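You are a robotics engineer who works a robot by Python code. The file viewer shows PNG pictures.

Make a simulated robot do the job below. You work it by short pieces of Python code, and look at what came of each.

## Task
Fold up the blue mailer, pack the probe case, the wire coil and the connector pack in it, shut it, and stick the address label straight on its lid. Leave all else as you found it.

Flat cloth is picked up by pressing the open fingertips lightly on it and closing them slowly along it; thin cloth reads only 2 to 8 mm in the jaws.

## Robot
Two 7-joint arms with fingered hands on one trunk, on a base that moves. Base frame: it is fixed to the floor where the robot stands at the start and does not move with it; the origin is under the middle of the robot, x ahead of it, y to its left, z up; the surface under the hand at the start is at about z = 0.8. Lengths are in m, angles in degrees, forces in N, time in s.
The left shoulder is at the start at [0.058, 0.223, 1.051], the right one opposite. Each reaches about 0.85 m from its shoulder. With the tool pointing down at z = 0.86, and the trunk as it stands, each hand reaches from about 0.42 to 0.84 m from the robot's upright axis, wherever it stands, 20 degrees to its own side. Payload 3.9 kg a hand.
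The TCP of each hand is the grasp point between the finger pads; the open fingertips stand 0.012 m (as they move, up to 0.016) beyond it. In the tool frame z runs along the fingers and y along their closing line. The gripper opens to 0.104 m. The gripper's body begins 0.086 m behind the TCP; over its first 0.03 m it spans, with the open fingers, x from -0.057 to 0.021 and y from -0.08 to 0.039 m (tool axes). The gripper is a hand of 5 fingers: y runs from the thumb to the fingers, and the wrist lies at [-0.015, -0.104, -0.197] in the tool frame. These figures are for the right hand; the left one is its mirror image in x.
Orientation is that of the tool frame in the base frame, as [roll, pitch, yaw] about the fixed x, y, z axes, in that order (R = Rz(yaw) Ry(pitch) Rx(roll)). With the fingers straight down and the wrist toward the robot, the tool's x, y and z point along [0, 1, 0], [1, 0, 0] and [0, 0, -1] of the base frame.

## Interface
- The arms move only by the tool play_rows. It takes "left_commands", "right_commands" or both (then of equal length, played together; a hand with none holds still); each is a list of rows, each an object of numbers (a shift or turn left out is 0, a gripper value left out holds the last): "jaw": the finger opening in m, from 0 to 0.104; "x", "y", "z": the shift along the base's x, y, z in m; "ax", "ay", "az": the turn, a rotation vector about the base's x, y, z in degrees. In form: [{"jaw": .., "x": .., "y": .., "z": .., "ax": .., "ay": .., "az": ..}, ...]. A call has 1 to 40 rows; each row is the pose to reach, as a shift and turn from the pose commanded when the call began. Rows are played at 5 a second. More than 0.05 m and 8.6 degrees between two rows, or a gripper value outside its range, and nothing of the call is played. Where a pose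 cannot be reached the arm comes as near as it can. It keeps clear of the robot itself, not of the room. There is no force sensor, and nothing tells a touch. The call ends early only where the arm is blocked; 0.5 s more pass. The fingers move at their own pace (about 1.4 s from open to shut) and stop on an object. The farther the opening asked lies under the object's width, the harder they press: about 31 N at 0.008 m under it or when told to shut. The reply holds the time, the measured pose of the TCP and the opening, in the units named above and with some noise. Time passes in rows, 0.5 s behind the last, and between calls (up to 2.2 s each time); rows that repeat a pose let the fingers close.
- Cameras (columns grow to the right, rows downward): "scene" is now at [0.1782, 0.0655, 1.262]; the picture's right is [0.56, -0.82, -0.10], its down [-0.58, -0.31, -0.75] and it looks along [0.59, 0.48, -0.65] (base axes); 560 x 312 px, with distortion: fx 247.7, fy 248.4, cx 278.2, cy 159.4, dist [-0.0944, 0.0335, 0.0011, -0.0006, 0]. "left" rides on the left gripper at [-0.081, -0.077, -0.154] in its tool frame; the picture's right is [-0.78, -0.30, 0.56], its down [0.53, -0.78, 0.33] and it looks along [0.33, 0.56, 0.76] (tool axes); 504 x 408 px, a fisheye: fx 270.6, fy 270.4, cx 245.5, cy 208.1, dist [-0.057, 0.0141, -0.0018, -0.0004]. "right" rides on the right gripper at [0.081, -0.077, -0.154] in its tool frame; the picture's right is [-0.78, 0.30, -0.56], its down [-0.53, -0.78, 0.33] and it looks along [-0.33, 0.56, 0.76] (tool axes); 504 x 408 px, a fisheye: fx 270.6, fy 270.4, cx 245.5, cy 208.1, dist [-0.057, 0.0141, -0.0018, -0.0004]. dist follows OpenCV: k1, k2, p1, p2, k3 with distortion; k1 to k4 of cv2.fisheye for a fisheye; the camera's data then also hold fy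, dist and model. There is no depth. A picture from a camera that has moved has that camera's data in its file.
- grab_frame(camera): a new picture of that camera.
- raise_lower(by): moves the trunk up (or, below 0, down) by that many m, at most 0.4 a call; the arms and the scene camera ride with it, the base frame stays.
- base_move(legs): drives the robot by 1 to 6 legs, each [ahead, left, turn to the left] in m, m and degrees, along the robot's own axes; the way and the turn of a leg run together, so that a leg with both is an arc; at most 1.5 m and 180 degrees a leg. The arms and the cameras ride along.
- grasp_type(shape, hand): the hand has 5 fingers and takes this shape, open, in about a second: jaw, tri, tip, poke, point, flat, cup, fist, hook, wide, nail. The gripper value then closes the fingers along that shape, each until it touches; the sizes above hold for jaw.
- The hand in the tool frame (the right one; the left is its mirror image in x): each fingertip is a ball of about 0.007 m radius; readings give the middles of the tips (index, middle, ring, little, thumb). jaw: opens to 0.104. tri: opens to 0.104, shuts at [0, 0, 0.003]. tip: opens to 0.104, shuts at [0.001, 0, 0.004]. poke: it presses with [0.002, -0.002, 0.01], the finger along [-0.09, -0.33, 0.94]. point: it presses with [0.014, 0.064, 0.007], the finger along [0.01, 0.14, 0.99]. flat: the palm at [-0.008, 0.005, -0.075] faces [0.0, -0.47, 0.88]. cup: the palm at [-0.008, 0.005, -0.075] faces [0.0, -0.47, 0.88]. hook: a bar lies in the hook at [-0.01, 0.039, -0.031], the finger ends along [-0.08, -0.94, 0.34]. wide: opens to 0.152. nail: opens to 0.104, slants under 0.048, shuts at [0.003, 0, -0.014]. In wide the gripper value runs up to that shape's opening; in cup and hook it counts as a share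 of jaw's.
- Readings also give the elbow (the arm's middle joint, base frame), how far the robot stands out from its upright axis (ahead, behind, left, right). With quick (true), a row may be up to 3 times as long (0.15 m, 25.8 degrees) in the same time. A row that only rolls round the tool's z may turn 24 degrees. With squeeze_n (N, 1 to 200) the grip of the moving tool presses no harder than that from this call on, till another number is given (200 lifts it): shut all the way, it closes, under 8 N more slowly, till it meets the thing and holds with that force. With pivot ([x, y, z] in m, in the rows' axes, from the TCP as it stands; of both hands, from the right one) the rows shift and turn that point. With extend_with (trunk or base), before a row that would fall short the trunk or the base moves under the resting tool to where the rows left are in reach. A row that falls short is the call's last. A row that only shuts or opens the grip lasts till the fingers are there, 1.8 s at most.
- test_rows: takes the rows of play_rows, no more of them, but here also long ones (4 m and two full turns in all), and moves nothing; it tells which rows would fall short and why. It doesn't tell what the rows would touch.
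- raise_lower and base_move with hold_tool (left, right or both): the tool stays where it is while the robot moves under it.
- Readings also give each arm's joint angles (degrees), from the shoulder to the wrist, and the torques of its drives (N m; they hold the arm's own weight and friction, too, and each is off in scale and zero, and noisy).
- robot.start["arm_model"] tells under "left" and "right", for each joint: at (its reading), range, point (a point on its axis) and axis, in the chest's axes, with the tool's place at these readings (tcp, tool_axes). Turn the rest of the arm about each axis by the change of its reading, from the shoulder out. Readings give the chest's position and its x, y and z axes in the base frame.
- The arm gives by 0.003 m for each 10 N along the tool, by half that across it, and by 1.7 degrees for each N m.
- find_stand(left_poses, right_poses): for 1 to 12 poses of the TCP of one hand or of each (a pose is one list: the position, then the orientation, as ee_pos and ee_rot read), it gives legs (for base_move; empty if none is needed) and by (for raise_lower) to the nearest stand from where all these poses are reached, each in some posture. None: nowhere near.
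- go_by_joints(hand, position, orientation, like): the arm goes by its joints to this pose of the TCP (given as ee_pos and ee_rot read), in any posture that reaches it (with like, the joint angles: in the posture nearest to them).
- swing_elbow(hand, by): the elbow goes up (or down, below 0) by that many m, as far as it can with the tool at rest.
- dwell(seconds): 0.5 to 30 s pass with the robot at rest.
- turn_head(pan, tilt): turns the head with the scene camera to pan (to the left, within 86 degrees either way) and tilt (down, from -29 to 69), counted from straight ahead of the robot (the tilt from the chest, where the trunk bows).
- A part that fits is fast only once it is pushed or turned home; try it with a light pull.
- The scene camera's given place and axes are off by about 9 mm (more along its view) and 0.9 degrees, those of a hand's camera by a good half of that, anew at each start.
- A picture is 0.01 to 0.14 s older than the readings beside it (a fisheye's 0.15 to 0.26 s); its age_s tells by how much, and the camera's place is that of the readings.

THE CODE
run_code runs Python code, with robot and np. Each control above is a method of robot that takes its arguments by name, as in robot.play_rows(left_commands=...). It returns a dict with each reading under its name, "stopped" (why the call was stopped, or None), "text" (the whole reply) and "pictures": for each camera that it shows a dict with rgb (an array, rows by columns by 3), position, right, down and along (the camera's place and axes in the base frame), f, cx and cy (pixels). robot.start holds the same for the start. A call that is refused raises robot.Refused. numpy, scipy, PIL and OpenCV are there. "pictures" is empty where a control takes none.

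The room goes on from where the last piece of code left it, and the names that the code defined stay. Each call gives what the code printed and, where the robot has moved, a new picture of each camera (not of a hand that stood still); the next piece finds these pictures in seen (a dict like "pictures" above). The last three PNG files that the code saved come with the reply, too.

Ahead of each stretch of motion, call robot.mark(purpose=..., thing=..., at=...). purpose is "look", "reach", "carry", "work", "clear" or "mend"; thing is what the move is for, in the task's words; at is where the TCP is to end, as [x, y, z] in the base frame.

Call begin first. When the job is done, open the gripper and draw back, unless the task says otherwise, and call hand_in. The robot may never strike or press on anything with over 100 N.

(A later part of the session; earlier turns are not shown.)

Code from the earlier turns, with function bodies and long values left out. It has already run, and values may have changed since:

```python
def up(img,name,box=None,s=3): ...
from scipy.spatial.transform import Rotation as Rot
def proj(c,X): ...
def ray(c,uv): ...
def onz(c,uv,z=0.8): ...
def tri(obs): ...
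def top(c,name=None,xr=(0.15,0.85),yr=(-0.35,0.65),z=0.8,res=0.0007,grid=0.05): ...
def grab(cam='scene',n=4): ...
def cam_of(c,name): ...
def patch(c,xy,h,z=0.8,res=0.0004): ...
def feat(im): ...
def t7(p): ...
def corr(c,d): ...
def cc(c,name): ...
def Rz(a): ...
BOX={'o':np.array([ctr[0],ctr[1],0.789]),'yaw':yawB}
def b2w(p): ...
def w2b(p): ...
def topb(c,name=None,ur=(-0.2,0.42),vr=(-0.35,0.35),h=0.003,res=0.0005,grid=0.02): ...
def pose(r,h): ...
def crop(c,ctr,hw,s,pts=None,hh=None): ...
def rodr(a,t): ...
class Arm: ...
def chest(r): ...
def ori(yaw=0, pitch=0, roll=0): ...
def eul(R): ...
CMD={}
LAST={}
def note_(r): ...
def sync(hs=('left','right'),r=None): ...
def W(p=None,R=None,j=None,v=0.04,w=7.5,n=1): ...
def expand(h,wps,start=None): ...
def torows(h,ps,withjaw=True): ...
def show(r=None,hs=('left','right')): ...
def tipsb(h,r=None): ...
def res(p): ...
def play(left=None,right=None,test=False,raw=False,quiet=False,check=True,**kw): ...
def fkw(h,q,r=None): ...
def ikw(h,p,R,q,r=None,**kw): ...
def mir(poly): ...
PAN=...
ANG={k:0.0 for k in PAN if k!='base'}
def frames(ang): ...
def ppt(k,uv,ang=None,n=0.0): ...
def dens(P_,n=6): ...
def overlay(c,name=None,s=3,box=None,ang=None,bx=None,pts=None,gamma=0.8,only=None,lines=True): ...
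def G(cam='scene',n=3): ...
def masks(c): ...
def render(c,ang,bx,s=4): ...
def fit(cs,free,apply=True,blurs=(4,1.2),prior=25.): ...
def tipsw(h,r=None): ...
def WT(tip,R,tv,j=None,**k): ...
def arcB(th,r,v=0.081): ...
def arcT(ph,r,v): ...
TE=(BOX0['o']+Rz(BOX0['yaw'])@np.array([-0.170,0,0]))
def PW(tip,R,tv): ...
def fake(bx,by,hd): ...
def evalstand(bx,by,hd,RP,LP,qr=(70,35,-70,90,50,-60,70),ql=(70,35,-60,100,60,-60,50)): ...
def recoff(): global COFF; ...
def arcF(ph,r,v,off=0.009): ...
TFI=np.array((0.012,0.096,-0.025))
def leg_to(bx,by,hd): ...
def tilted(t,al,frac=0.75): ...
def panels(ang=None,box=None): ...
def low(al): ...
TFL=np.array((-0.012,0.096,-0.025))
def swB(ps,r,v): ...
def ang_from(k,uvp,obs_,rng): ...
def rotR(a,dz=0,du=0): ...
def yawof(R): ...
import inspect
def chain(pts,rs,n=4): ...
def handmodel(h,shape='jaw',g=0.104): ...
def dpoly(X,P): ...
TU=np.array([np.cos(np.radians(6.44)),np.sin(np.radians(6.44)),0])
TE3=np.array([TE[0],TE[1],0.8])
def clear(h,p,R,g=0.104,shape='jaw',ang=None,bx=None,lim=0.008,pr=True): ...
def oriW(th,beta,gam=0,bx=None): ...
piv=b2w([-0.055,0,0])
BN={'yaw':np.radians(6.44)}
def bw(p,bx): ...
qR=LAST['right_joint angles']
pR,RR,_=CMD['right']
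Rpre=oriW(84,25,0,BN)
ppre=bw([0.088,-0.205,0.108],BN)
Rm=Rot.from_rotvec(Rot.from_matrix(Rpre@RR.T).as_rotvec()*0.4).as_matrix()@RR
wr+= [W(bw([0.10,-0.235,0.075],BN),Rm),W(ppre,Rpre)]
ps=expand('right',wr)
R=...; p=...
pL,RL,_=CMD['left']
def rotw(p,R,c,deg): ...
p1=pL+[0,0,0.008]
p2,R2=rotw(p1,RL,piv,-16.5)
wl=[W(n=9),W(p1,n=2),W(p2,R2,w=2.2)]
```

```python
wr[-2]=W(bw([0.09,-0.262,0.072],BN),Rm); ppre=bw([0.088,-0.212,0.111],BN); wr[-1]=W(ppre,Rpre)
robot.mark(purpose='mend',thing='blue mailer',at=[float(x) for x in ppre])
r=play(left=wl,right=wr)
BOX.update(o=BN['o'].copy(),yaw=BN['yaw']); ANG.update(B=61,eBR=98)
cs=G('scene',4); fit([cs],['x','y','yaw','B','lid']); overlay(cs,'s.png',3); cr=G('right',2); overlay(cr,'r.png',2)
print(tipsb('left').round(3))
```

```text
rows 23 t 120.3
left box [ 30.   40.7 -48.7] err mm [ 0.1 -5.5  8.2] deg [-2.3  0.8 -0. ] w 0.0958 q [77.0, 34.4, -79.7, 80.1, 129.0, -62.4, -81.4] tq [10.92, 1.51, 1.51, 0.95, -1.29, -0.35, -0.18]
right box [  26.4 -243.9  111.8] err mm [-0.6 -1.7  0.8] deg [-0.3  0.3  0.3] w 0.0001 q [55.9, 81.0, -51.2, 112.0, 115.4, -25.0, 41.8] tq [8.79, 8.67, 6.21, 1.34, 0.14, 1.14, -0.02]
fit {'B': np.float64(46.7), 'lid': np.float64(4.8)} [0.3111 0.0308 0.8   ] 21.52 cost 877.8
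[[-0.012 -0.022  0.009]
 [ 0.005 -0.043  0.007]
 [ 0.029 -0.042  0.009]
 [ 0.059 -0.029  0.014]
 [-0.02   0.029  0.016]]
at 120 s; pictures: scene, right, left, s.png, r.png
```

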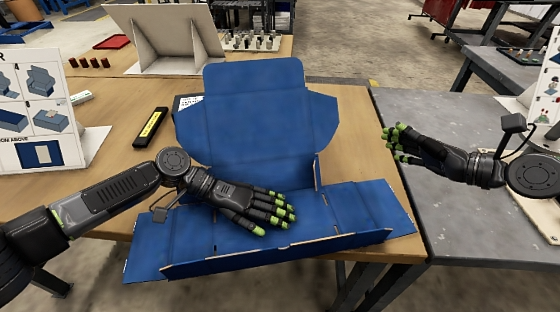

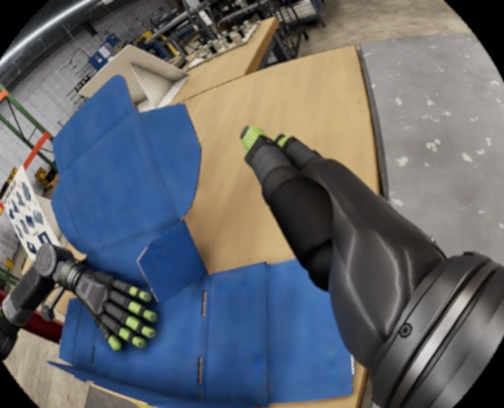

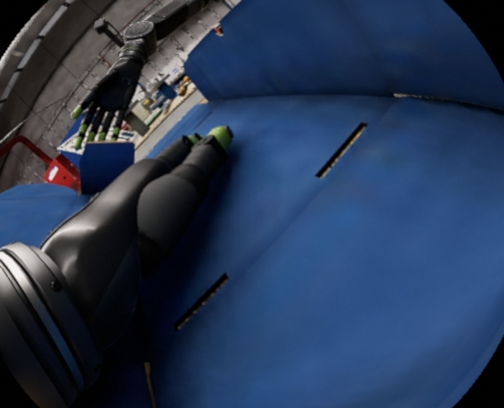

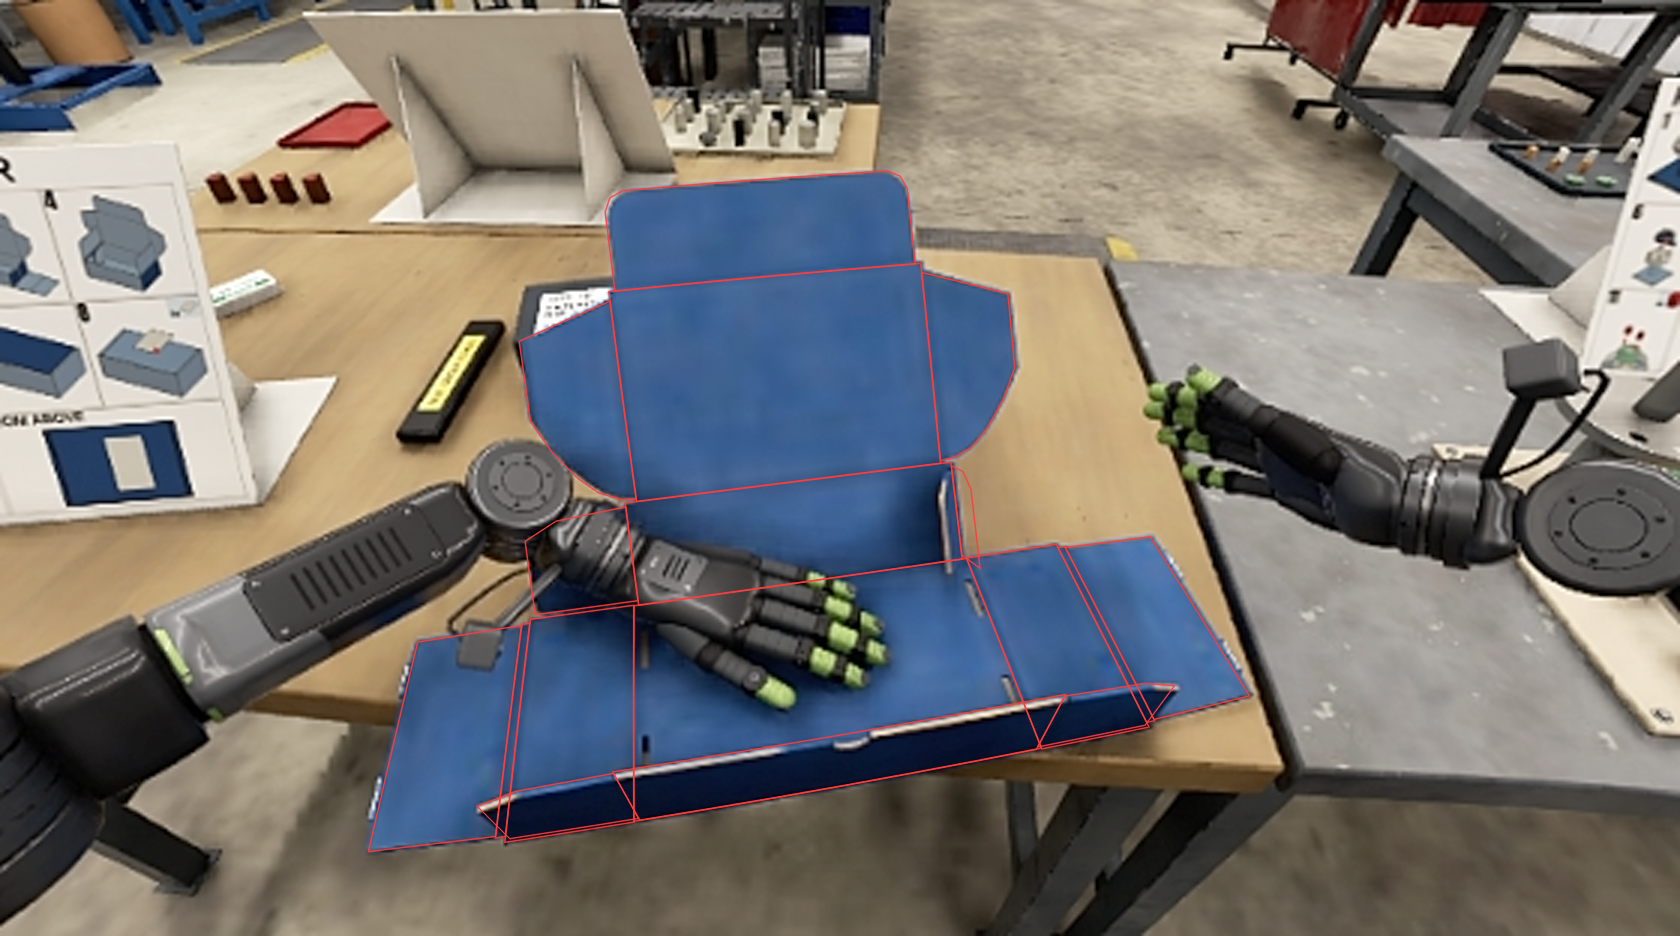

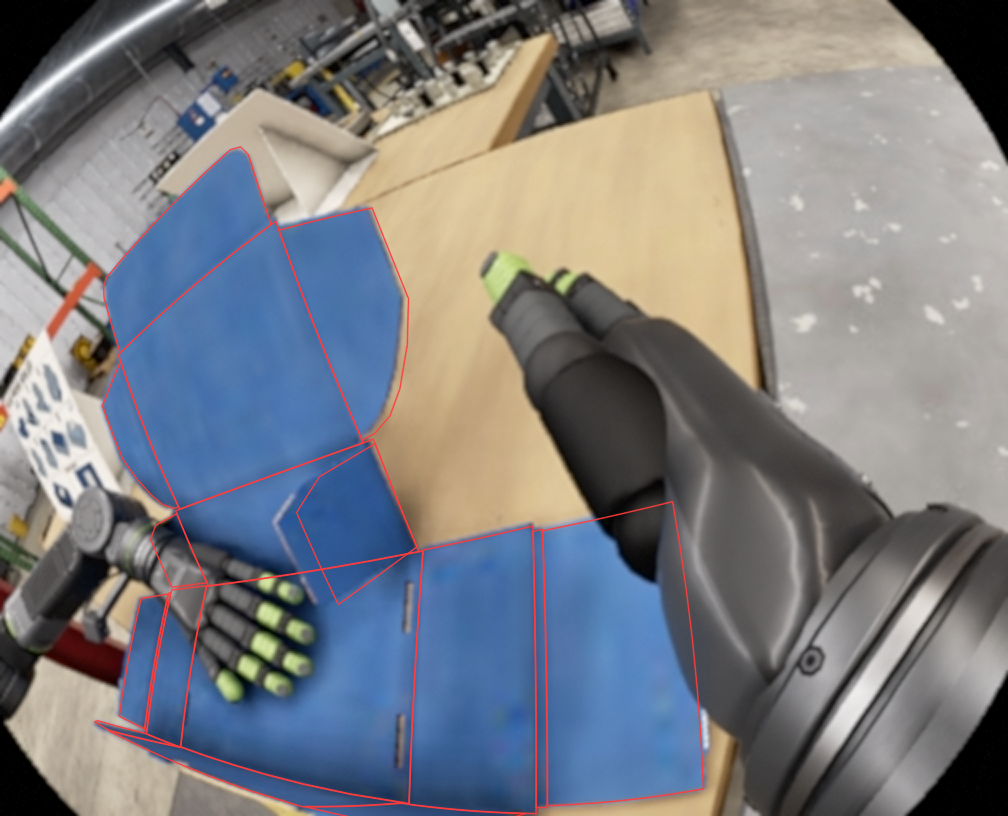

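```python
ANG.update(B=61,lid=0,eBR=112)
print(TFL)
for yaw in (-78,-82,-86):
  for pit in (20,24):
    for u in (-0.02,-0.03):
      R=ori(yaw,pit); p=b2w([u,-0.015,0.006])-R@np.array(TFL)
      print(yaw,pit,u,[o for o in clear('left',p,R,shape='flat',ang=dict(B=128),lim=0.012,pr=False) if o[1] not in('base','table','oL')])
qR=LAST['right_joint angles']
for beta in (25,29):
  for th,thh,g in ((65,82,0.06),(90,90,0.006),(110,105,0.006),(128,118,0.006)):
    R=oriW(thh,beta); p=b2w(arcB(th,0.054,-0.103))
    q,e,a,Ps=ikw('right',p,R,qR)
    print(beta,th,q.round(),round(e,4),'wrist',w2b(p+R@[-0.015,-0.104,-0.197]).round(3),end='')
    clear('right',p,R,g,ang=dict(B=th,eBR=178),lim=0.012)
```

```text
[-0.012  0.096 -0.025]
-78 20 -0.02 [('thumb', 'F', 7), ('wrist', 'eFL', 11), ('wrist', 'wL', 7), ('cam', 'eFL', -2)]
-78 20 -0.03 [('thumb', 'F', -3), ('thumb', 'eFL', 3), ('palm', 'F', 12), ('palm', 'eFL', 8), ('wrist', 'eFL', 3), ('cam', 'eFL', 0)]
-78 24 -0.02 [('thumb', 'F', 6), ('wrist', 'eFL', 5), ('cam', 'eFL', -1)]
-78 24 -0.03 [('thumb', 'F', -4), ('thumb', 'eFL', 2), ('palm', 'F', 11), ('palm', 'eFL', 6), ('wrist', 'eFL', -5), ('cam', 'eFL', -3)]
-82 20 -0.02 [('palm', 'B', 9), ('palm', 'eBL', 10), ('palm', 'lid', 9), ('palm', 'wL', 8), ('wrist', 'wL', -1), ('cam', 'eFL', 3)]
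-82 20 -0.03 [('thumb', 'F', 3), ('wrist', 'wL', 4), ('cam', 'eFL', -3)]
-82 24 -0.02 [('wrist', 'wL', 11), ('cam', 'eFL', 0)]
-82 24 -0.03 [('thumb', 'F', 3), ('thumb', 'eFL', 11), ('wrist', 'eFL', 11), ('cam', 'eFL', -5)]
-86 20 -0.02 [('little', 'B', 8), ('palm', 'B', 1), ('palm', 'eBL', 0), ('palm', 'lid', 2), ('palm', 'wL', 0), ('wrist', 'eBL', 12), ('wrist', 'wL', -9), ('cam', 'eFL', -1)]
-86 20 -0.03 [('thumb', 'F', 10), ('palm', 'B', 9), ('palm', 'eBL', 9), ('palm', 'lid', 9), ('palm', 'wL', 6), ('wrist', 'wL', -4), ('cam', 'eFL', 2)]
-86 24 -0.02 [('palm', 'B', 7), ('palm', 'eBL', 5), ('palm', 'lid', 10), ('palm', 'wL', 10), ('wrist', 'eBL', 11), ('wrist', 'wL', 4), ('cam', 'eFL', -6)]
-86 24 -0.03 [('thumb', 'F', 9), ('wrist', 'wL', 9), ('cam', 'eFL', 1)]
25 65 [ 56.  46. -44.  94.  96. -44.  43.] 0.0 wrist [ 0.012 -0.288  0.133]   index-wR:2 little-table:6 palm-wR:-1
25 90 [ 50.  49. -42. 101.  95. -37.  38.] 0.0 wrist [-0.021 -0.288  0.125]   index-B:2 index-eBR:3 middle-B:2 middle-eBR:2 ring-B:2 ring-eBR:2 little-B:4 little-eBR:4 thumb-B:2 thumb-eBR:2 palm-wR:5
25 110 [ 37.  48. -32. 106.  99. -29.  19.] 0.0 wrist [-0.054 -0.288  0.092]   index-B:2 index-eBR:3 middle-B:0 middle-eBR:1 ring-B:-1 ring-eBR:0 little-B:2 little-eBR:2 thumb-B:3 thumb-eBR:2 thumb-lid:11 thumb-wR:11 palm-wR:6
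25 128 [ 24.  39. -18. 107. 105. -32.  -6.] 0.0 wrist [-0.075 -0.288  0.056]   index-B:2 index-eBR:3 middle-B:-1 middle-eBR:0 ring-B:-3 ring-eBR:-3 little-base:11 little-B:1 little-eBR:1 little-oR:10 thumb-B:3 thumb-eBR:2 thumb-lid:9 thumb-wR:9 palm-wR:8 wrist-iR:9 wrist-table:11
29 65 [ 59.  46. -47.  95.  93. -46.  45.] 0.0 wrist [ 0.014 -0.283  0.146]   index-wR:-1 little-table:8 palm-wR:-6
29 90 [ 54.  51. -46. 102.  91. -37.  42.] 0.0 wrist [-0.021 -0.283  0.137]   index-B:2 index-eBR:3 middle-B:2 middle-eBR:2 ring-B:2 ring-eBR:2 little-B:6 little-eBR:6 thumb-B:2 thumb-eBR:2 thumb-lid:12 palm-wR:-1
29 110 [ 43.  53. -40. 108.  93. -25.  26.] 0.0 wrist [-0.058 -0.283  0.104]   index-B:2 index-eBR:3 middle-B:0 middle-eBR:1 ring-B:-1 ring-eBR:0 little-B:4 little-eBR:4 thumb-B:3 thumb-eBR:2 thumb-lid:10 thumb-wR:11 palm-wR:1
29 128 [ 26.  44. -23. 109.  99. -26.   0.] 0.0 wrist [-0.081 -0.283  0.067]   index-B:2 index-eBR:3 middle-B:-1 middle-eBR:0 ring-B:-3 ring-eBR:-3 little-B:3 little-eBR:3 thumb-B:3 thumb-eBR:2 thumb-lid:8 thumb-wR:9 palm-wR:2
at 120 s; pictures: none, as the robot has not moved
```

```python
RL=ori(-83,21); pL,R0L,_=CMD['left']
Rpre=oriW(82,24); ppre=b2w([0.090,-0.175,0.094])
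robot.mark(purpose='reach',thing='blue mailer back wall',at=[float(x) for x in ppre])
note_(robot.grasp_type(shape='jaw',hand='right')); CMD['right'][2]=0.104
Rmid=Rot.from_rotvec(Rot.from_matrix(RL@R0L.T).as_rotvec()*0.25).as_matrix()@R0L
wl=[WT([-0.014,-0.02,0.024],Rmid,TFL,n=2),WT([-0.021,-0.012,0.022],RL,TFL),WT([-0.021,-0.012,-0.008],RL,TFL,v=0.01)]
wr=[W(ppre,Rpre,0.066,v=0.016)]
for p,R,j in expand('right',wr)[-3:]: clear('right',p,R,j)
for p,R,j in expand('left',wl): clear('left',p,R,shape='flat',lim=0.004)
r=play(left=wl,right=wr)
cs=G('scene',4); fit([cs],['x','y','yaw','B','lid']); overlay(cs,'s.png',3); cr=G('right',2); overlay(cr,'r.png',2,pts=tipsw('right'))
print(tipsb('left').round(3)); print(tipsb('right').round(3))
```

```text
index-wR:-2
   index-base:3 middle-base:0 middle-table:3 ring-base:0 ring-table:3 little-base:2 palm-B:2 palm-eBL:3 wrist-eBL:2
   
   
   
   
   
   index-base:4 middle-base:1 middle-table:4 ring-base:1 ring-table:4 little-base:2
   index-base:-6 index-table:-4 middle-base:-8 middle-table:-6 ring-base:-8 ring-table:-6 little-base:-8 little-table:-5 thumb-base:-2 cam-eFL:2
   index-base:-8 index-table:-8 middle-base:-10 middle-table:-8 ring-base:-10 ring-table:-8 little-base:-9 little-table:-8 thumb-base:-10 thumb-oL:-3 palm-base:3 cam-eFL:2
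rows 9 t 123.5
left box [-18.9  66.4 -56.3] err mm [-0.  -3.1  9.4] deg [-2.5 -0.5 -0.1] w 0.0002 q [76.3, 53.1, -91.9, 112.9, 103.7, -19.9, -41.8] tq [6.46, 3.15, 1.18, -0.24, -0.62, -1.29, -0.14]
right box [  87.7 -174.    94.6] err mm [-2.3  1.   0.6] deg [-0.4  0.2  0.7] w 0.0673 q [64.6, 58.6, -52.5, 92.8, 117.5, -43.7, 30.5] tq [13.69, 4.92, 6.11, 2.23, 0.49, 0.97, -0.02]
fit {'B': np.float64(47.1), 'lid': np.float64(4.5)} [0.3111 0.0308 0.8   ] 21.5 cost 748.9
[[-0.022 -0.014  0.008]
 [ 0.001 -0.023  0.009]
 [ 0.023 -0.01   0.008]
 [ 0.042  0.018  0.009]
 [-0.055  0.029  0.01 ]]
[[ 0.128 -0.168  0.093]
 [ 0.125 -0.174  0.077]
 [ 0.125 -0.185  0.064]
 [ 0.126 -0.203  0.055]
 [ 0.047 -0.172  0.099]]
at 124 s; pictures: scene, right, left, s.png, r.png
```

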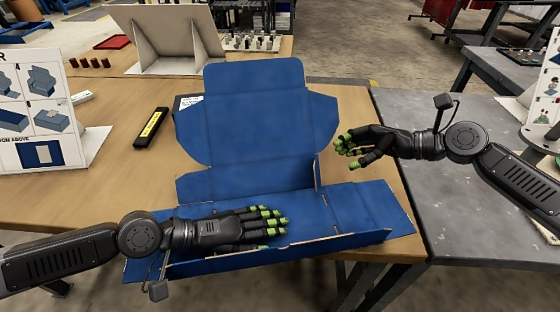

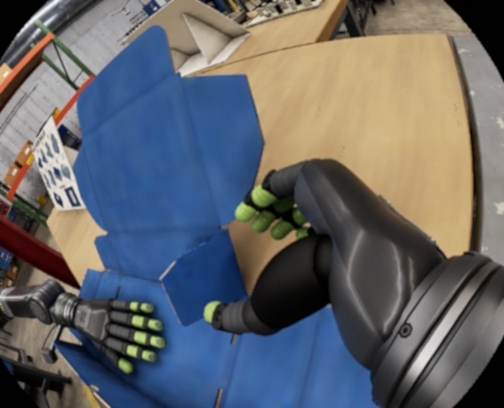

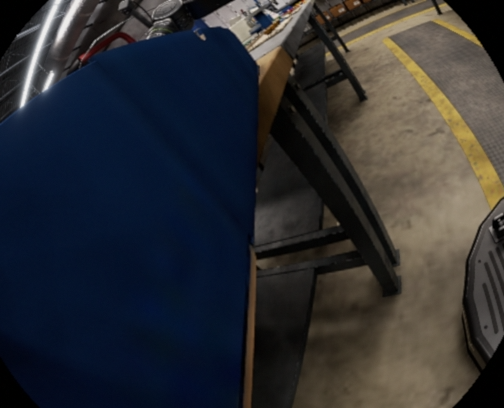

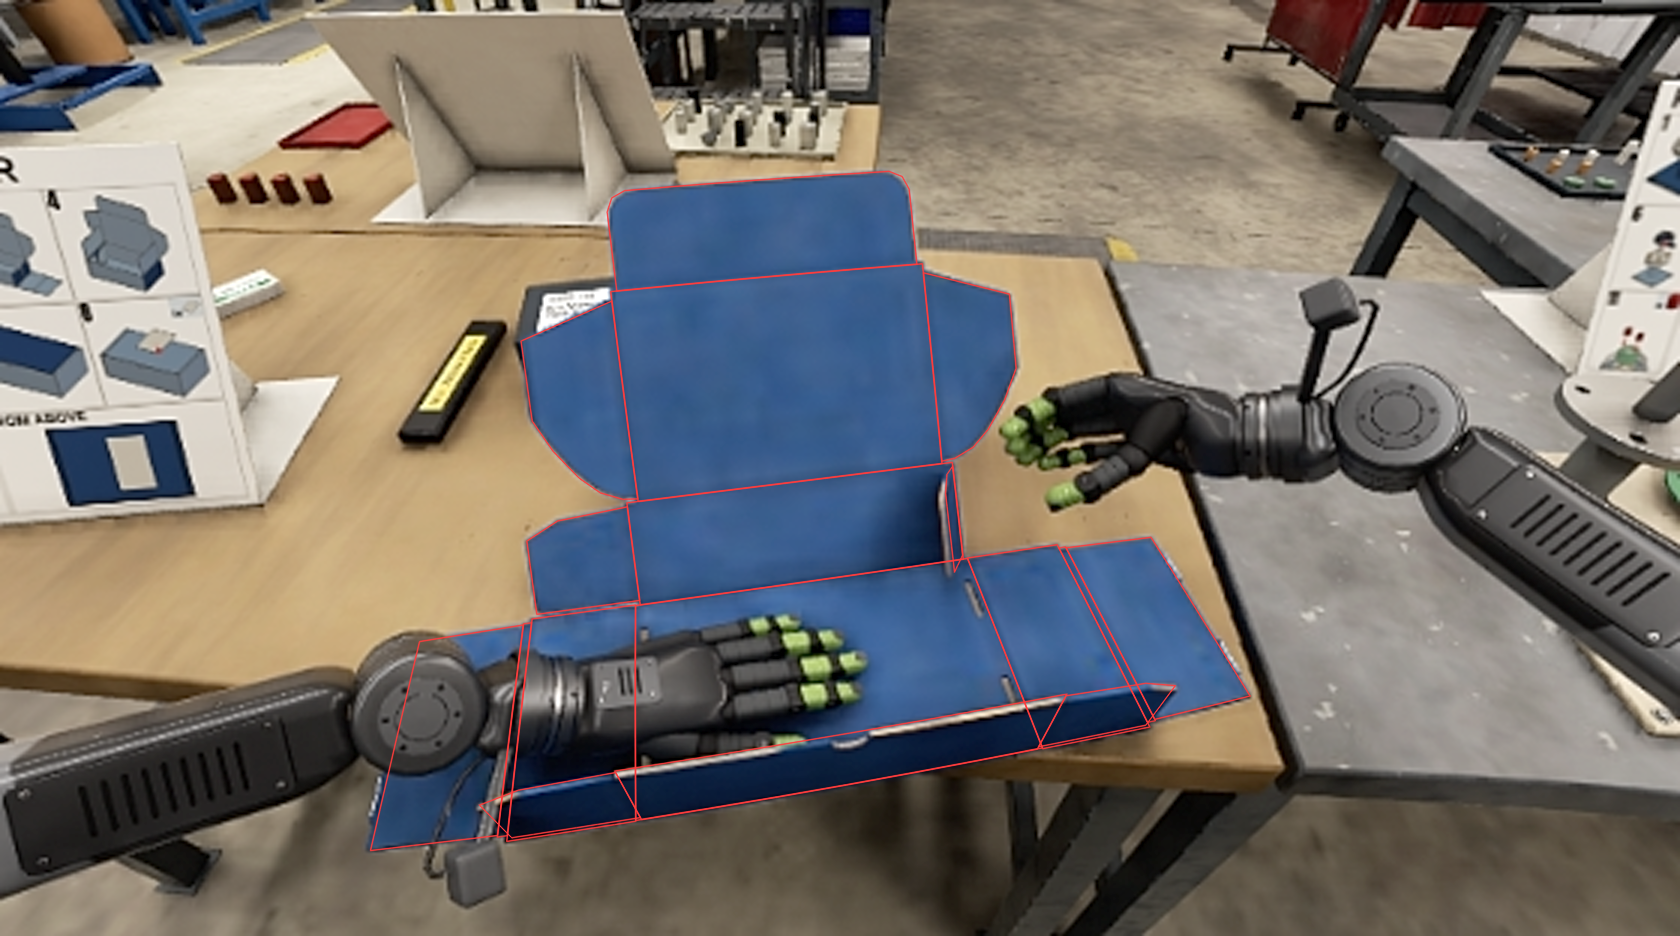

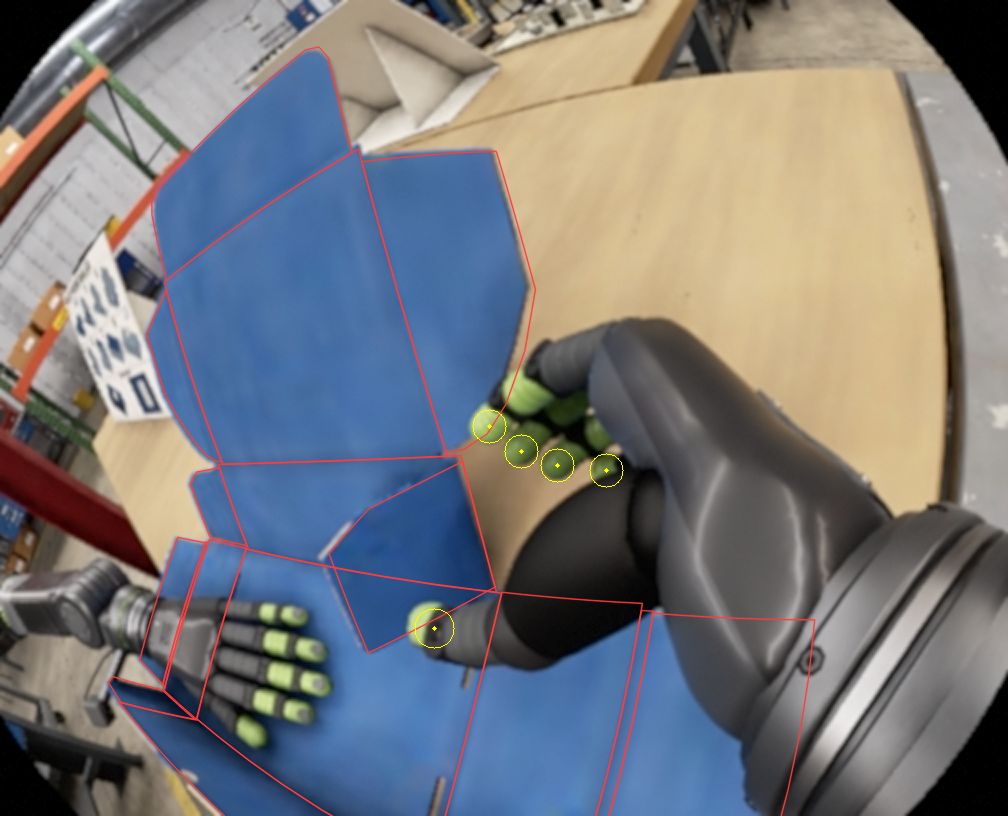

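```python
for thh in (62,68,74):
  for beta in (12,17,22):
    for (u,h) in ((0.104,0.059),(0.107,0.056)):
      R=oriW(thh,beta); p=b2w([u,-0.107,h])
      print(thh,beta,u,h,end=''); clear('right',p,R,0.068,lim=0.01)
```

```text
62 12 0.104 0.059   index-B:6 index-lid:7 index-wR:6 ring-table:7 little-table:-3 thumb-eBR:-5
62 12 0.107 0.056   index-wR:8 ring-table:4 little-table:-6 thumb-eBR:-7
62 17 0.104 0.059   index-B:6 index-lid:7 index-wR:0 ring-table:9 little-table:1 thumb-eBR:-5
62 17 0.107 0.056   index-wR:3 ring-table:6 little-table:-2 thumb-eBR:-7
62 22 0.104 0.059   index-B:6 index-lid:7 index-wR:-5 ring-table:10 little-table:3 thumb-eBR:-5 palm-wR:6
62 22 0.107 0.056   index-wR:-2 ring-table:7 little-table:0 thumb-eBR:-7 palm-wR:4
68 12 0.104 0.059   index-B:4 index-lid:4 index-wR:2 little-table:0 thumb-eBR:-6
68 12 0.107 0.056   index-B:9 index-lid:9 index-wR:5 ring-table:8 little-table:-3 thumb-eBR:-7
68 17 0.104 0.059   index-B:5 index-lid:5 index-wR:-2 little-table:3 thumb-eBR:-6
68 17 0.107 0.056   index-B:9 index-lid:9 index-wR:-1 ring-table:9 little-table:0 thumb-eBR:-7
68 22 0.104 0.059   index-B:5 index-lid:5 index-wR:-7 middle-wR:9 little-table:5 thumb-eBR:-6 palm-wR:8
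68 22 0.107 0.056   index-B:9 index-lid:9 index-wR:-6 ring-table:10 little-table:2 thumb-eBR:-7 palm-wR:6
74 12 0.104 0.059   index-B:2 index-lid:2 index-wR:-2 middle-B:10 little-table:3 thumb-eBR:-7
74 12 0.107 0.056   index-B:7 index-lid:7 index-wR:2 little-table:0 thumb-eBR:-8
74 17 0.104 0.059   index-B:3 index-lid:2 index-wR:-5 middle-B:10 middle-wR:9 little-table:6 thumb-eBR:-7
74 17 0.107 0.056   index-B:7 index-lid:7 index-wR:-3 little-table:3 thumb-eBR:-8
74 22 0.104 0.059   index-B:3 index-lid:3 index-wR:-7 middle-B:10 middle-wR:5 little-table:8 thumb-eBR:-6
74 22 0.107 0.056   index-B:7 index-lid:7 index-wR:-8 middle-wR:8 little-table:5 thumb-eBR:-8 palm-wR:8
at 124 s; pictures: none, as the robot has not moved
```

```python
R1=oriW(65,16); p1=b2w([0.106,-0.107,0.0595])
wr=[W(b2w([0.106,-0.158,0.064]),R1,0.068,v=0.02),W(p1,R1,v=0.013)]
for p,R,j in expand('right',wr): clear('right',p,R,j)
robot.mark(purpose='reach',thing='blue mailer back wall',at=[float(x) for x in p1])
r=play(right=wr)
cs=G('scene',4); cr=G('right',2); fit([cs],['x','y','yaw','B','lid']); overlay(cs,'s.png',6,box=(250,90,450,240),pts=tipsw('right')); overlay(cr,'r.png',2,pts=tipsw('right'))
print(tipsb('right').round(3))
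```

```text
index-wR:6
   index-wR:1
   little-table:6
   index-wR:6 little-table:5
   index-B:5 index-eBR:5 index-lid:8 index-wR:6 little-table:4
   index-B:6 index-lid:6 index-wR:6 little-table:3 thumb-eBR:6
   index-B:7 index-lid:7 index-wR:0 little-table:2 thumb-eBR:-6
rows 7 t 126.3
right box [ 105.4 -108.1   59.9] err mm [-0.6 -1.1  0.4] deg [-0.2  0.1  0.6] w 0.0691 q [68.2, 49.4, -61.0, 88.3, 114.7, -43.3, 48.6] tq [14.72, 3.36, 5.89, 2.84, 0.38, 0.97, 0.04]
fit {'B': np.float64(47.0), 'lid': np.float64(4.9)} [0.311 0.031 0.8  ] 21.48 cost 746.5
[[ 0.145 -0.103  0.046]
 [ 0.138 -0.107  0.031]
 [ 0.133 -0.116  0.018]
 [ 0.129 -0.132  0.008]
 [ 0.067 -0.106  0.077]]
at 126 s; pictures: scene, right, s.png, r.png
```

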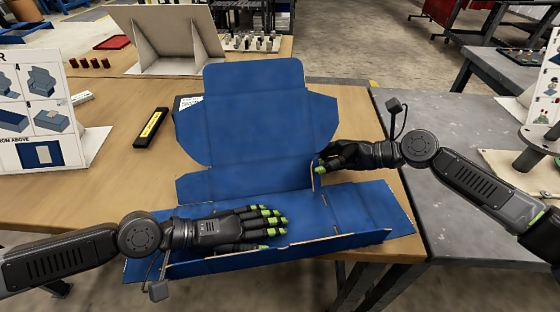

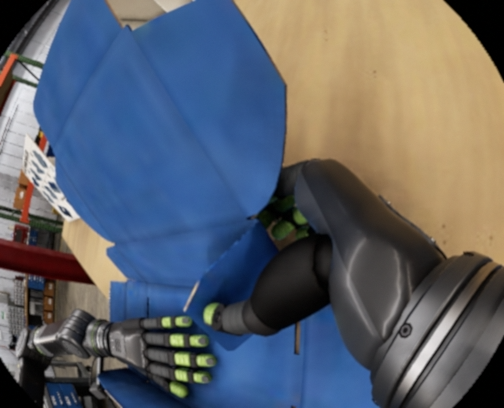

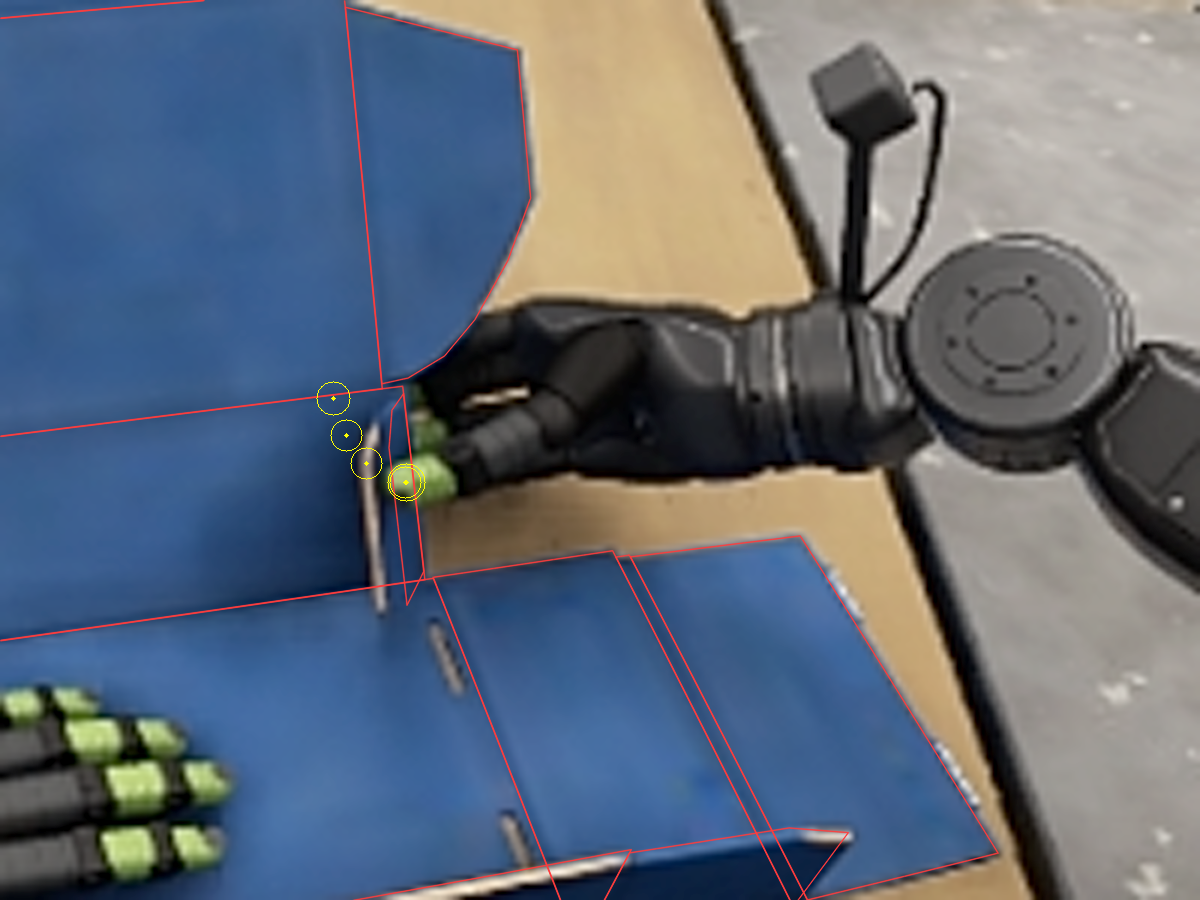

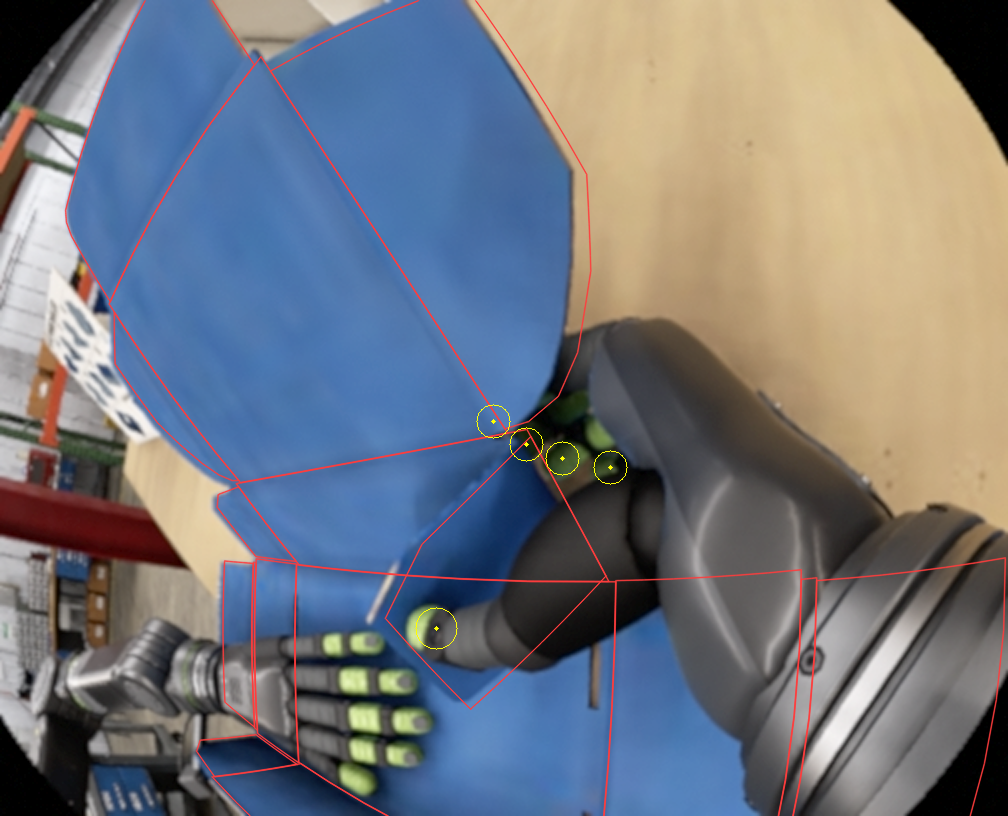

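```python
R2=oriW(75,21); p2=b2w(arcB(74,0.055,-0.105))
robot.mark(purpose='work',thing='blue mailer back wall',at=[float(x) for x in p2])
wr=[W(b2w(arcB(70,0.060,-0.106)),oriW(70,19),0.03,n=3),W(p2,R2,0.0,n=3),W(n=2)]
r=play(right=wr,squeeze_n=24)
ANG.update(B=74,eBR=175,lid=2)
cs=G('scene',4); cr=G('right',2); fit([cs],['x','y','yaw','B','lid']); overlay(cs,'s.png',6,box=(250,90,450,240),pts=tipsw('right')); overlay(cr,'r.png',2,pts=tipsw('right'))
print(tipsb('right').round(3))
```

```text
rows 8 t 128.4
right box [  97.8 -106.1   55.5] err mm [ 0.2 -1.1  1.6] deg [-0.   0.1  0.4] w 0.0245 q [65.7, 51.1, -59.8, 92.7, 110.5, -38.2, 42.2] tq [12.87, 3.65, 5.0, 4.21, 0.44, 0.67, 0.1]
fit {'B': np.float64(58.7), 'lid': np.float64(4.6)} [0.311 0.031 0.8  ] 21.45 cost 811.8
[[ 0.119 -0.101  0.054]
 [ 0.112 -0.107  0.04 ]
 [ 0.107 -0.115  0.027]
 [ 0.106 -0.133  0.016]
 [ 0.084 -0.105  0.059]]
at 129 s; pictures: scene, right, left, s.png, r.png
```

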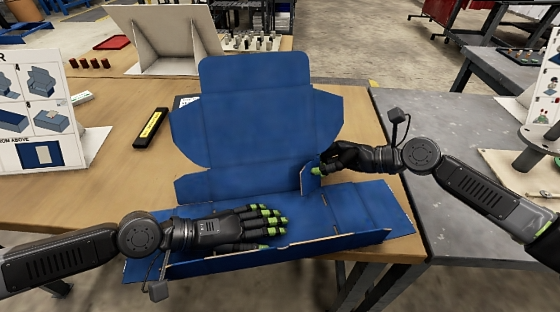

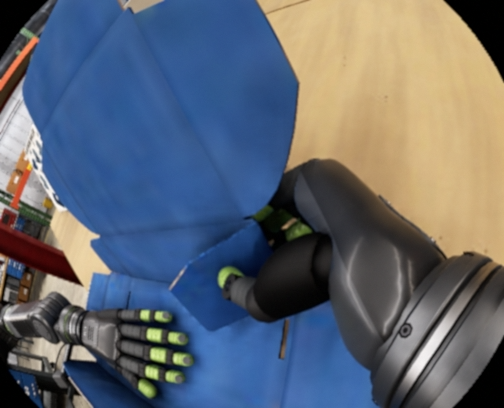

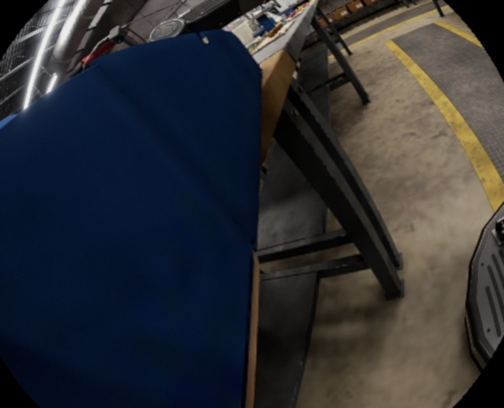

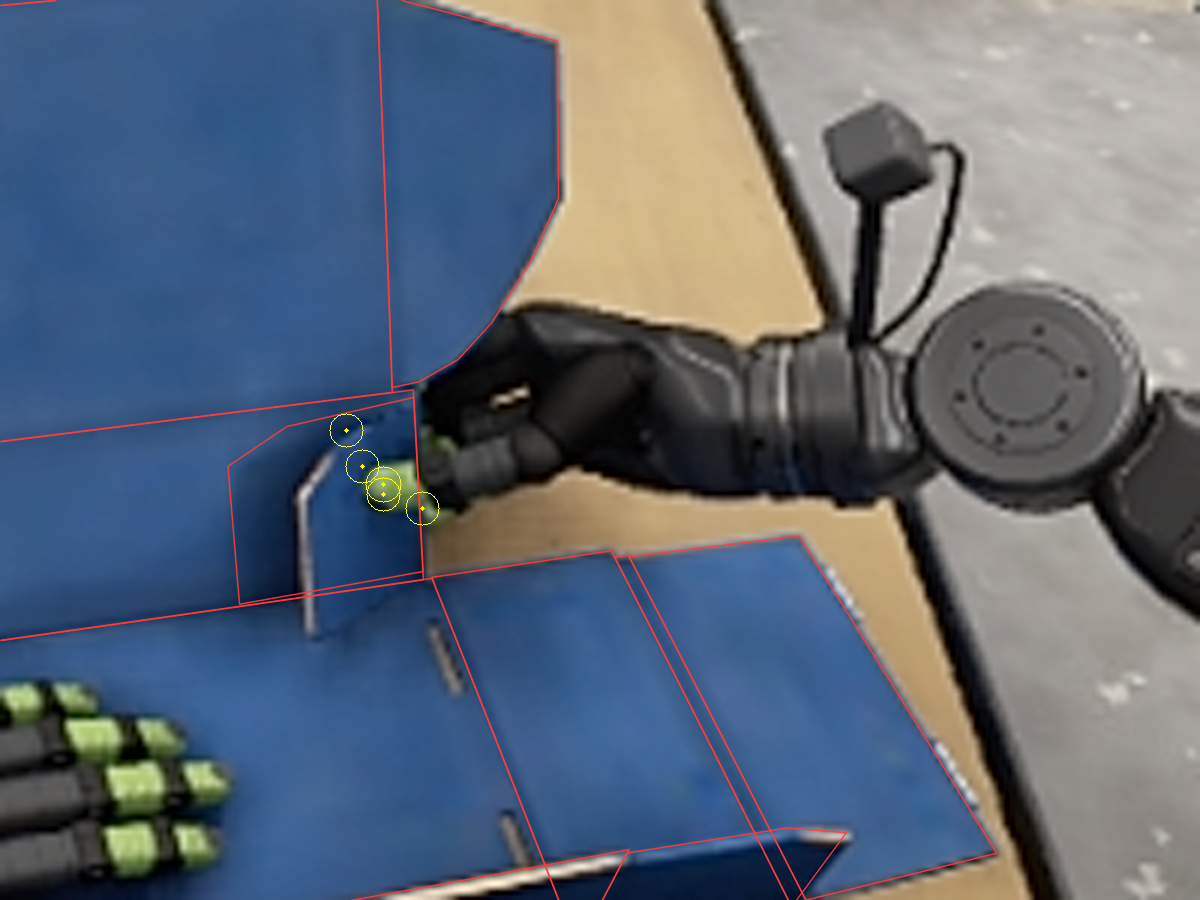

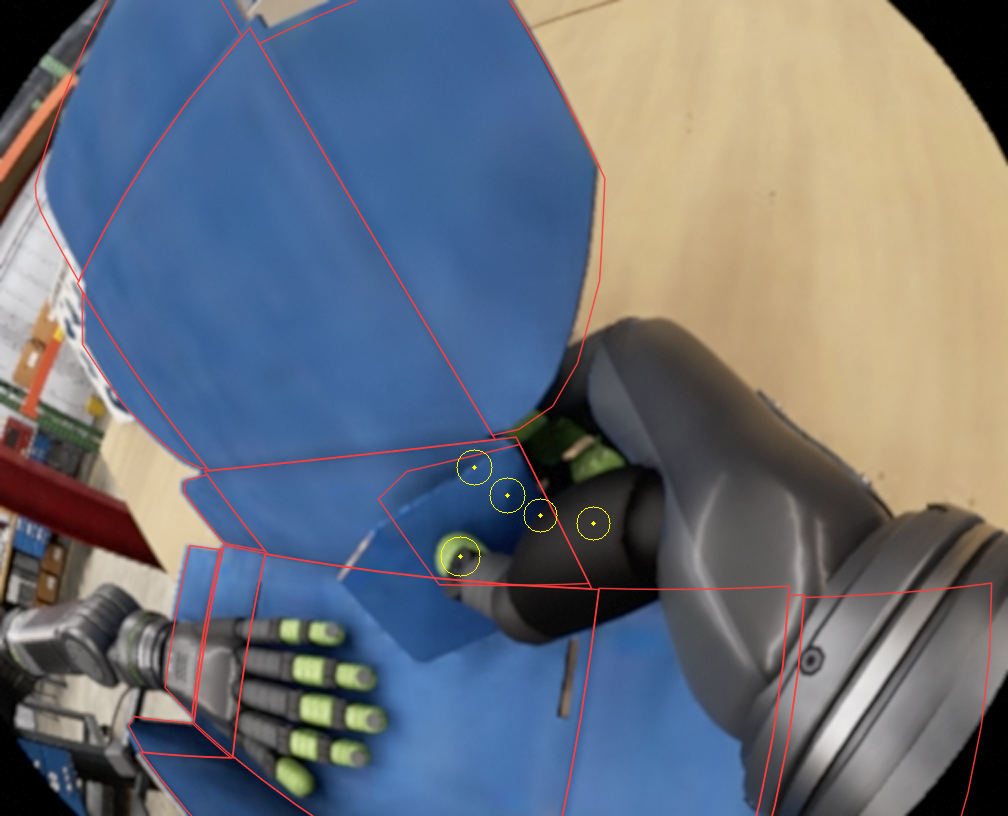

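```python
r=robot.grab_frame(camera='right'); print({k:v for k,v in r.items() if k not in('pictures','text')})
print(ang_from('eBR',(141,-204.5),[(cr,(341/2-.25,578/2-.25)),(cs,(250+301/6-.42,90+497/6-.42))],(100,180)))
print(ang_from('eBR',(85.5,-204.5),[(cr,(424/2-.25,661/2-.25)),(cs,(250+312/6-.42,90+636/6-.42))],(100,180)))
overlay(cr,'r.png',5,box=(150,160,370,350),lines=False,gamma=0.6)
```

```text
{'stopped': None, 'taken': ''}
(np.float64(52.10231669221178), 180)
(np.float64(46.926451416438525), 180)
at 129 s; pictures: r.png
```

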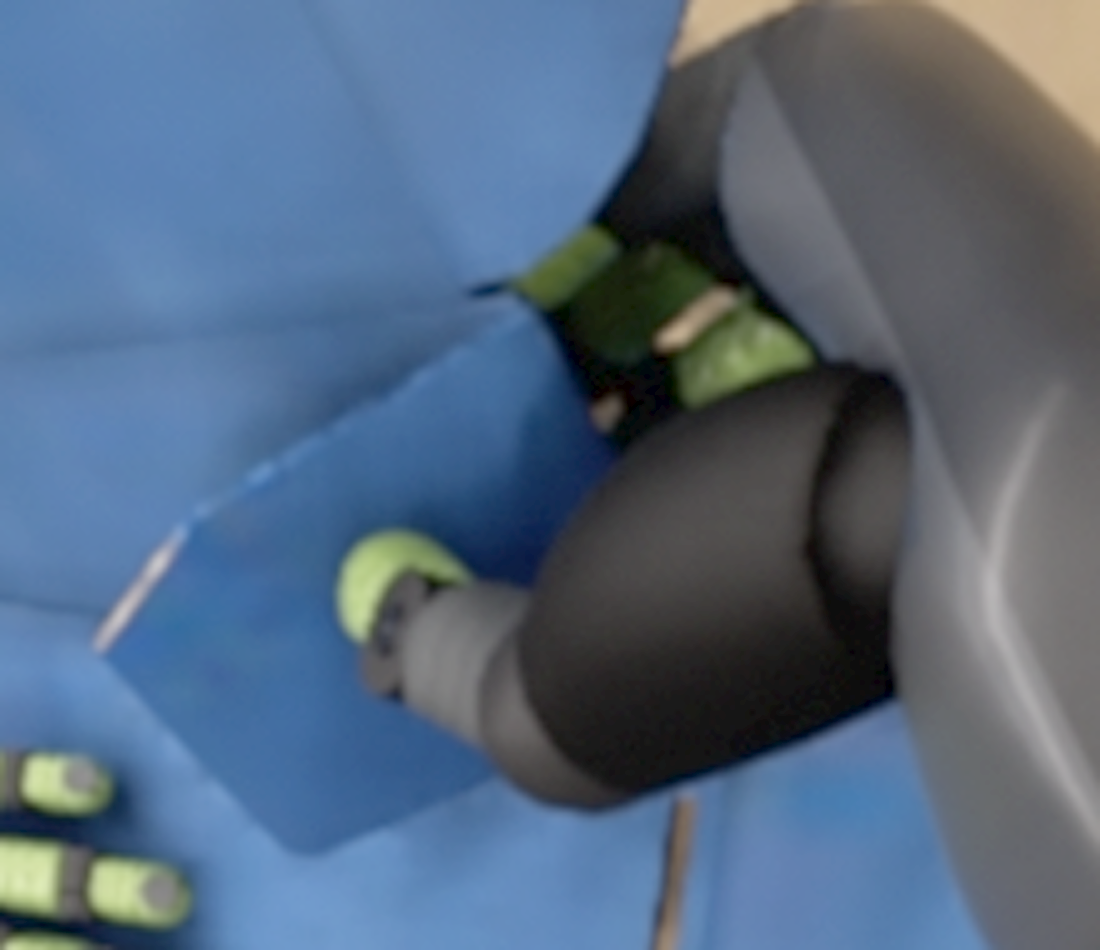

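```python
rg=np.arange(100,180,0.5)
print(ang_from('eBR',(141,-204.5),[(cr,(341/2-.25,578/2-.25)),(cs,(250+301/6-.42,90+497/6-.42))],rg))
print(ang_from('eBR',(85.5,-204.5),[(cr,(424/2-.25,661/2-.25)),(cs,(250+312/6-.42,90+636/6-.42))],rg))
print(LAST['right_fingertips'])
c2=G('right',2); print(np.abs(c2['rgb'].astype(float)-cr['rgb']).mean())
overlay(c2,'r.png',5,box=(150,160,370,350),lines=False,gamma=0.6,pts=tipsw('right'))
```

```text
(np.float64(3.1810355652338007), np.float64(138.5))
(np.float64(1.185789963557486), np.float64(139.5))
[[0.0057, 0.0205, 0.0034], [-0.0113, 0.0177, 0.0034], [-0.0266, 0.0161, 0.0005], [-0.043, 0.0183, -0.012], [-0.0001, -0.0144, 0.0011]]
1.5724919597468616
at 129 s; pictures: r.png
```

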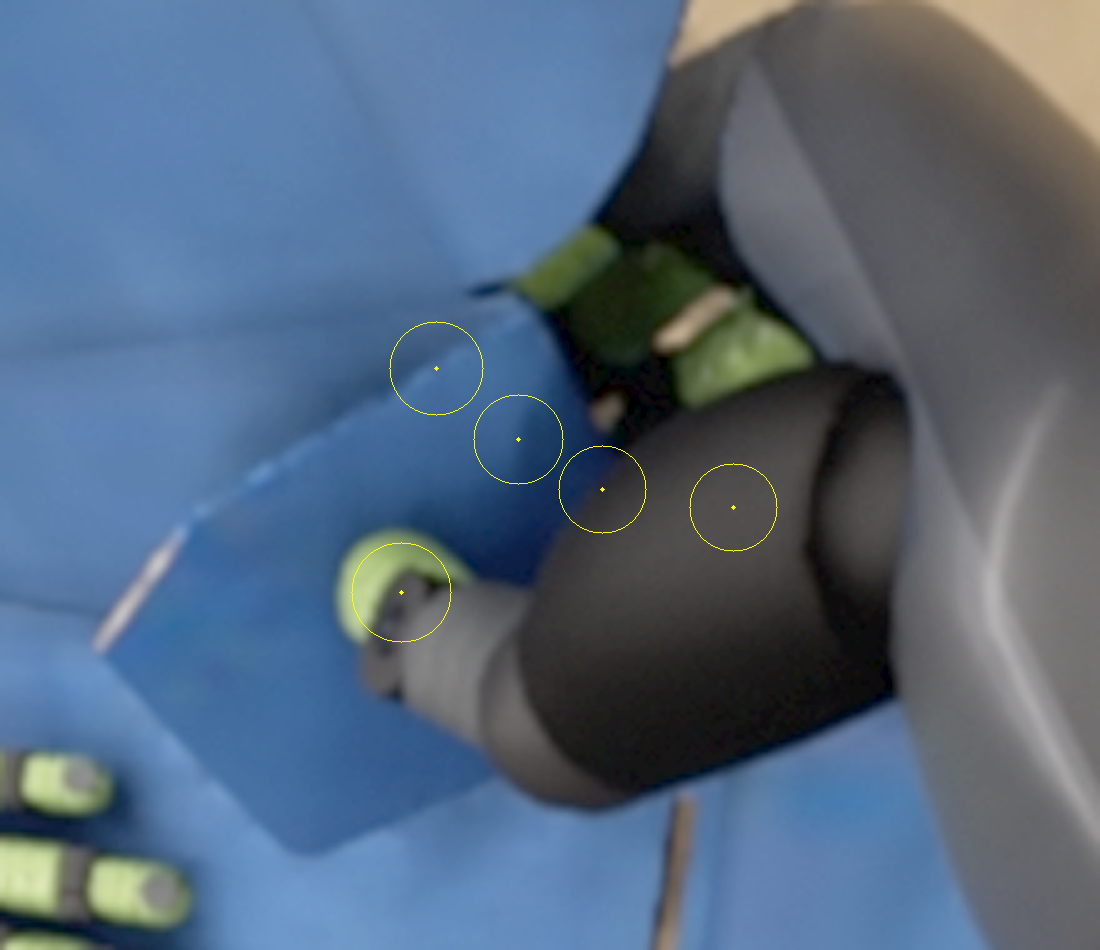

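```python
ANG.update(B=63,lid=-1.5,eBR=139)
def rotax(p,R,c,ax,deg):
    M=Rot.from_rotvec(np.radians(deg)*np.array(ax)).as_matrix(); return c+M@(p-c),M@R
cB=b2w([0.0825,0,0.0012]); axB=Rz(BOX['yaw'])@[0,-1.,0]
p0,R0_,_=CMD['right']
wr=[W(*rotax(p0,R0_,cB,axB,d)) for d in (5,10,15,20,24,28)]
for d,w in zip((5,10,15,20,24,28),wr): clear('right',w['p'],w['R'],0.024,ang=dict(B=63+d))
robot.mark(purpose='work',thing='blue mailer back wall',at=[float(x) for x in wr[-1]['p']])
r=play(right=wr)
ANG.update(B=91,lid=0)
cs=G('scene',4); cr=G('right',2); fit([cs],['x','y','yaw','B']); overlay(cs,'s.png',3); overlay(cr,'r.png',2,pts=tipsw('right'))
print(tipsb('right').round(3),r['right_fingertips'])
```

```text
index-B:-1 index-lid:8 index-wR:4 middle-B:2 ring-B:5 thumb-eBR:-2 palm-wR:5
   index-B:-1 index-lid:8 index-wR:4 middle-B:2 ring-B:5 thumb-eBR:-2 palm-wR:5
   index-B:-1 index-lid:8 index-wR:4 middle-B:2 ring-B:5 thumb-eBR:-2 palm-wR:5
   index-B:-1 index-lid:8 index-wR:4 middle-B:2 ring-B:5 thumb-eBR:-2 palm-wR:5
   index-B:-1 index-lid:8 index-wR:4 middle-B:2 ring-B:5 thumb-eBR:-2 palm-wR:5
   index-B:-1 index-lid:8 index-wR:4 middle-B:2 ring-B:5 thumb-eBR:-2 palm-wR:5
rows 6 t 130.6
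right box [  71.7 -106.3   55.6] err mm [ 0.5 -1.4  0.7] deg [-0.1  0.1  0.2] w 0.0207 q [43.4, 51.2, -41.5, 101.5, 117.8, -24.5, 6.1] tq [9.62, 5.37, 3.98, 5.01, 0.15, 0.1, 0.0]
fit {'B': np.float64(86.7)} [0.3107 0.031  0.8   ] 21.38 cost 825.3
[[ 0.091 -0.101  0.064]
 [ 0.09  -0.106  0.048]
 [ 0.091 -0.116  0.033]
 [ 0.097 -0.133  0.025]
 [ 0.059 -0.104  0.052]] [[0.0053, 0.0198, 0.0034], [-0.0109, 0.0158, 0.0041], [-0.0285, 0.013, 0.0002], [-0.0431, 0.0168, -0.0125], [0.0005, -0.0135, 0.0022]]
at 131 s; pictures: scene, right, s.png, r.png
```

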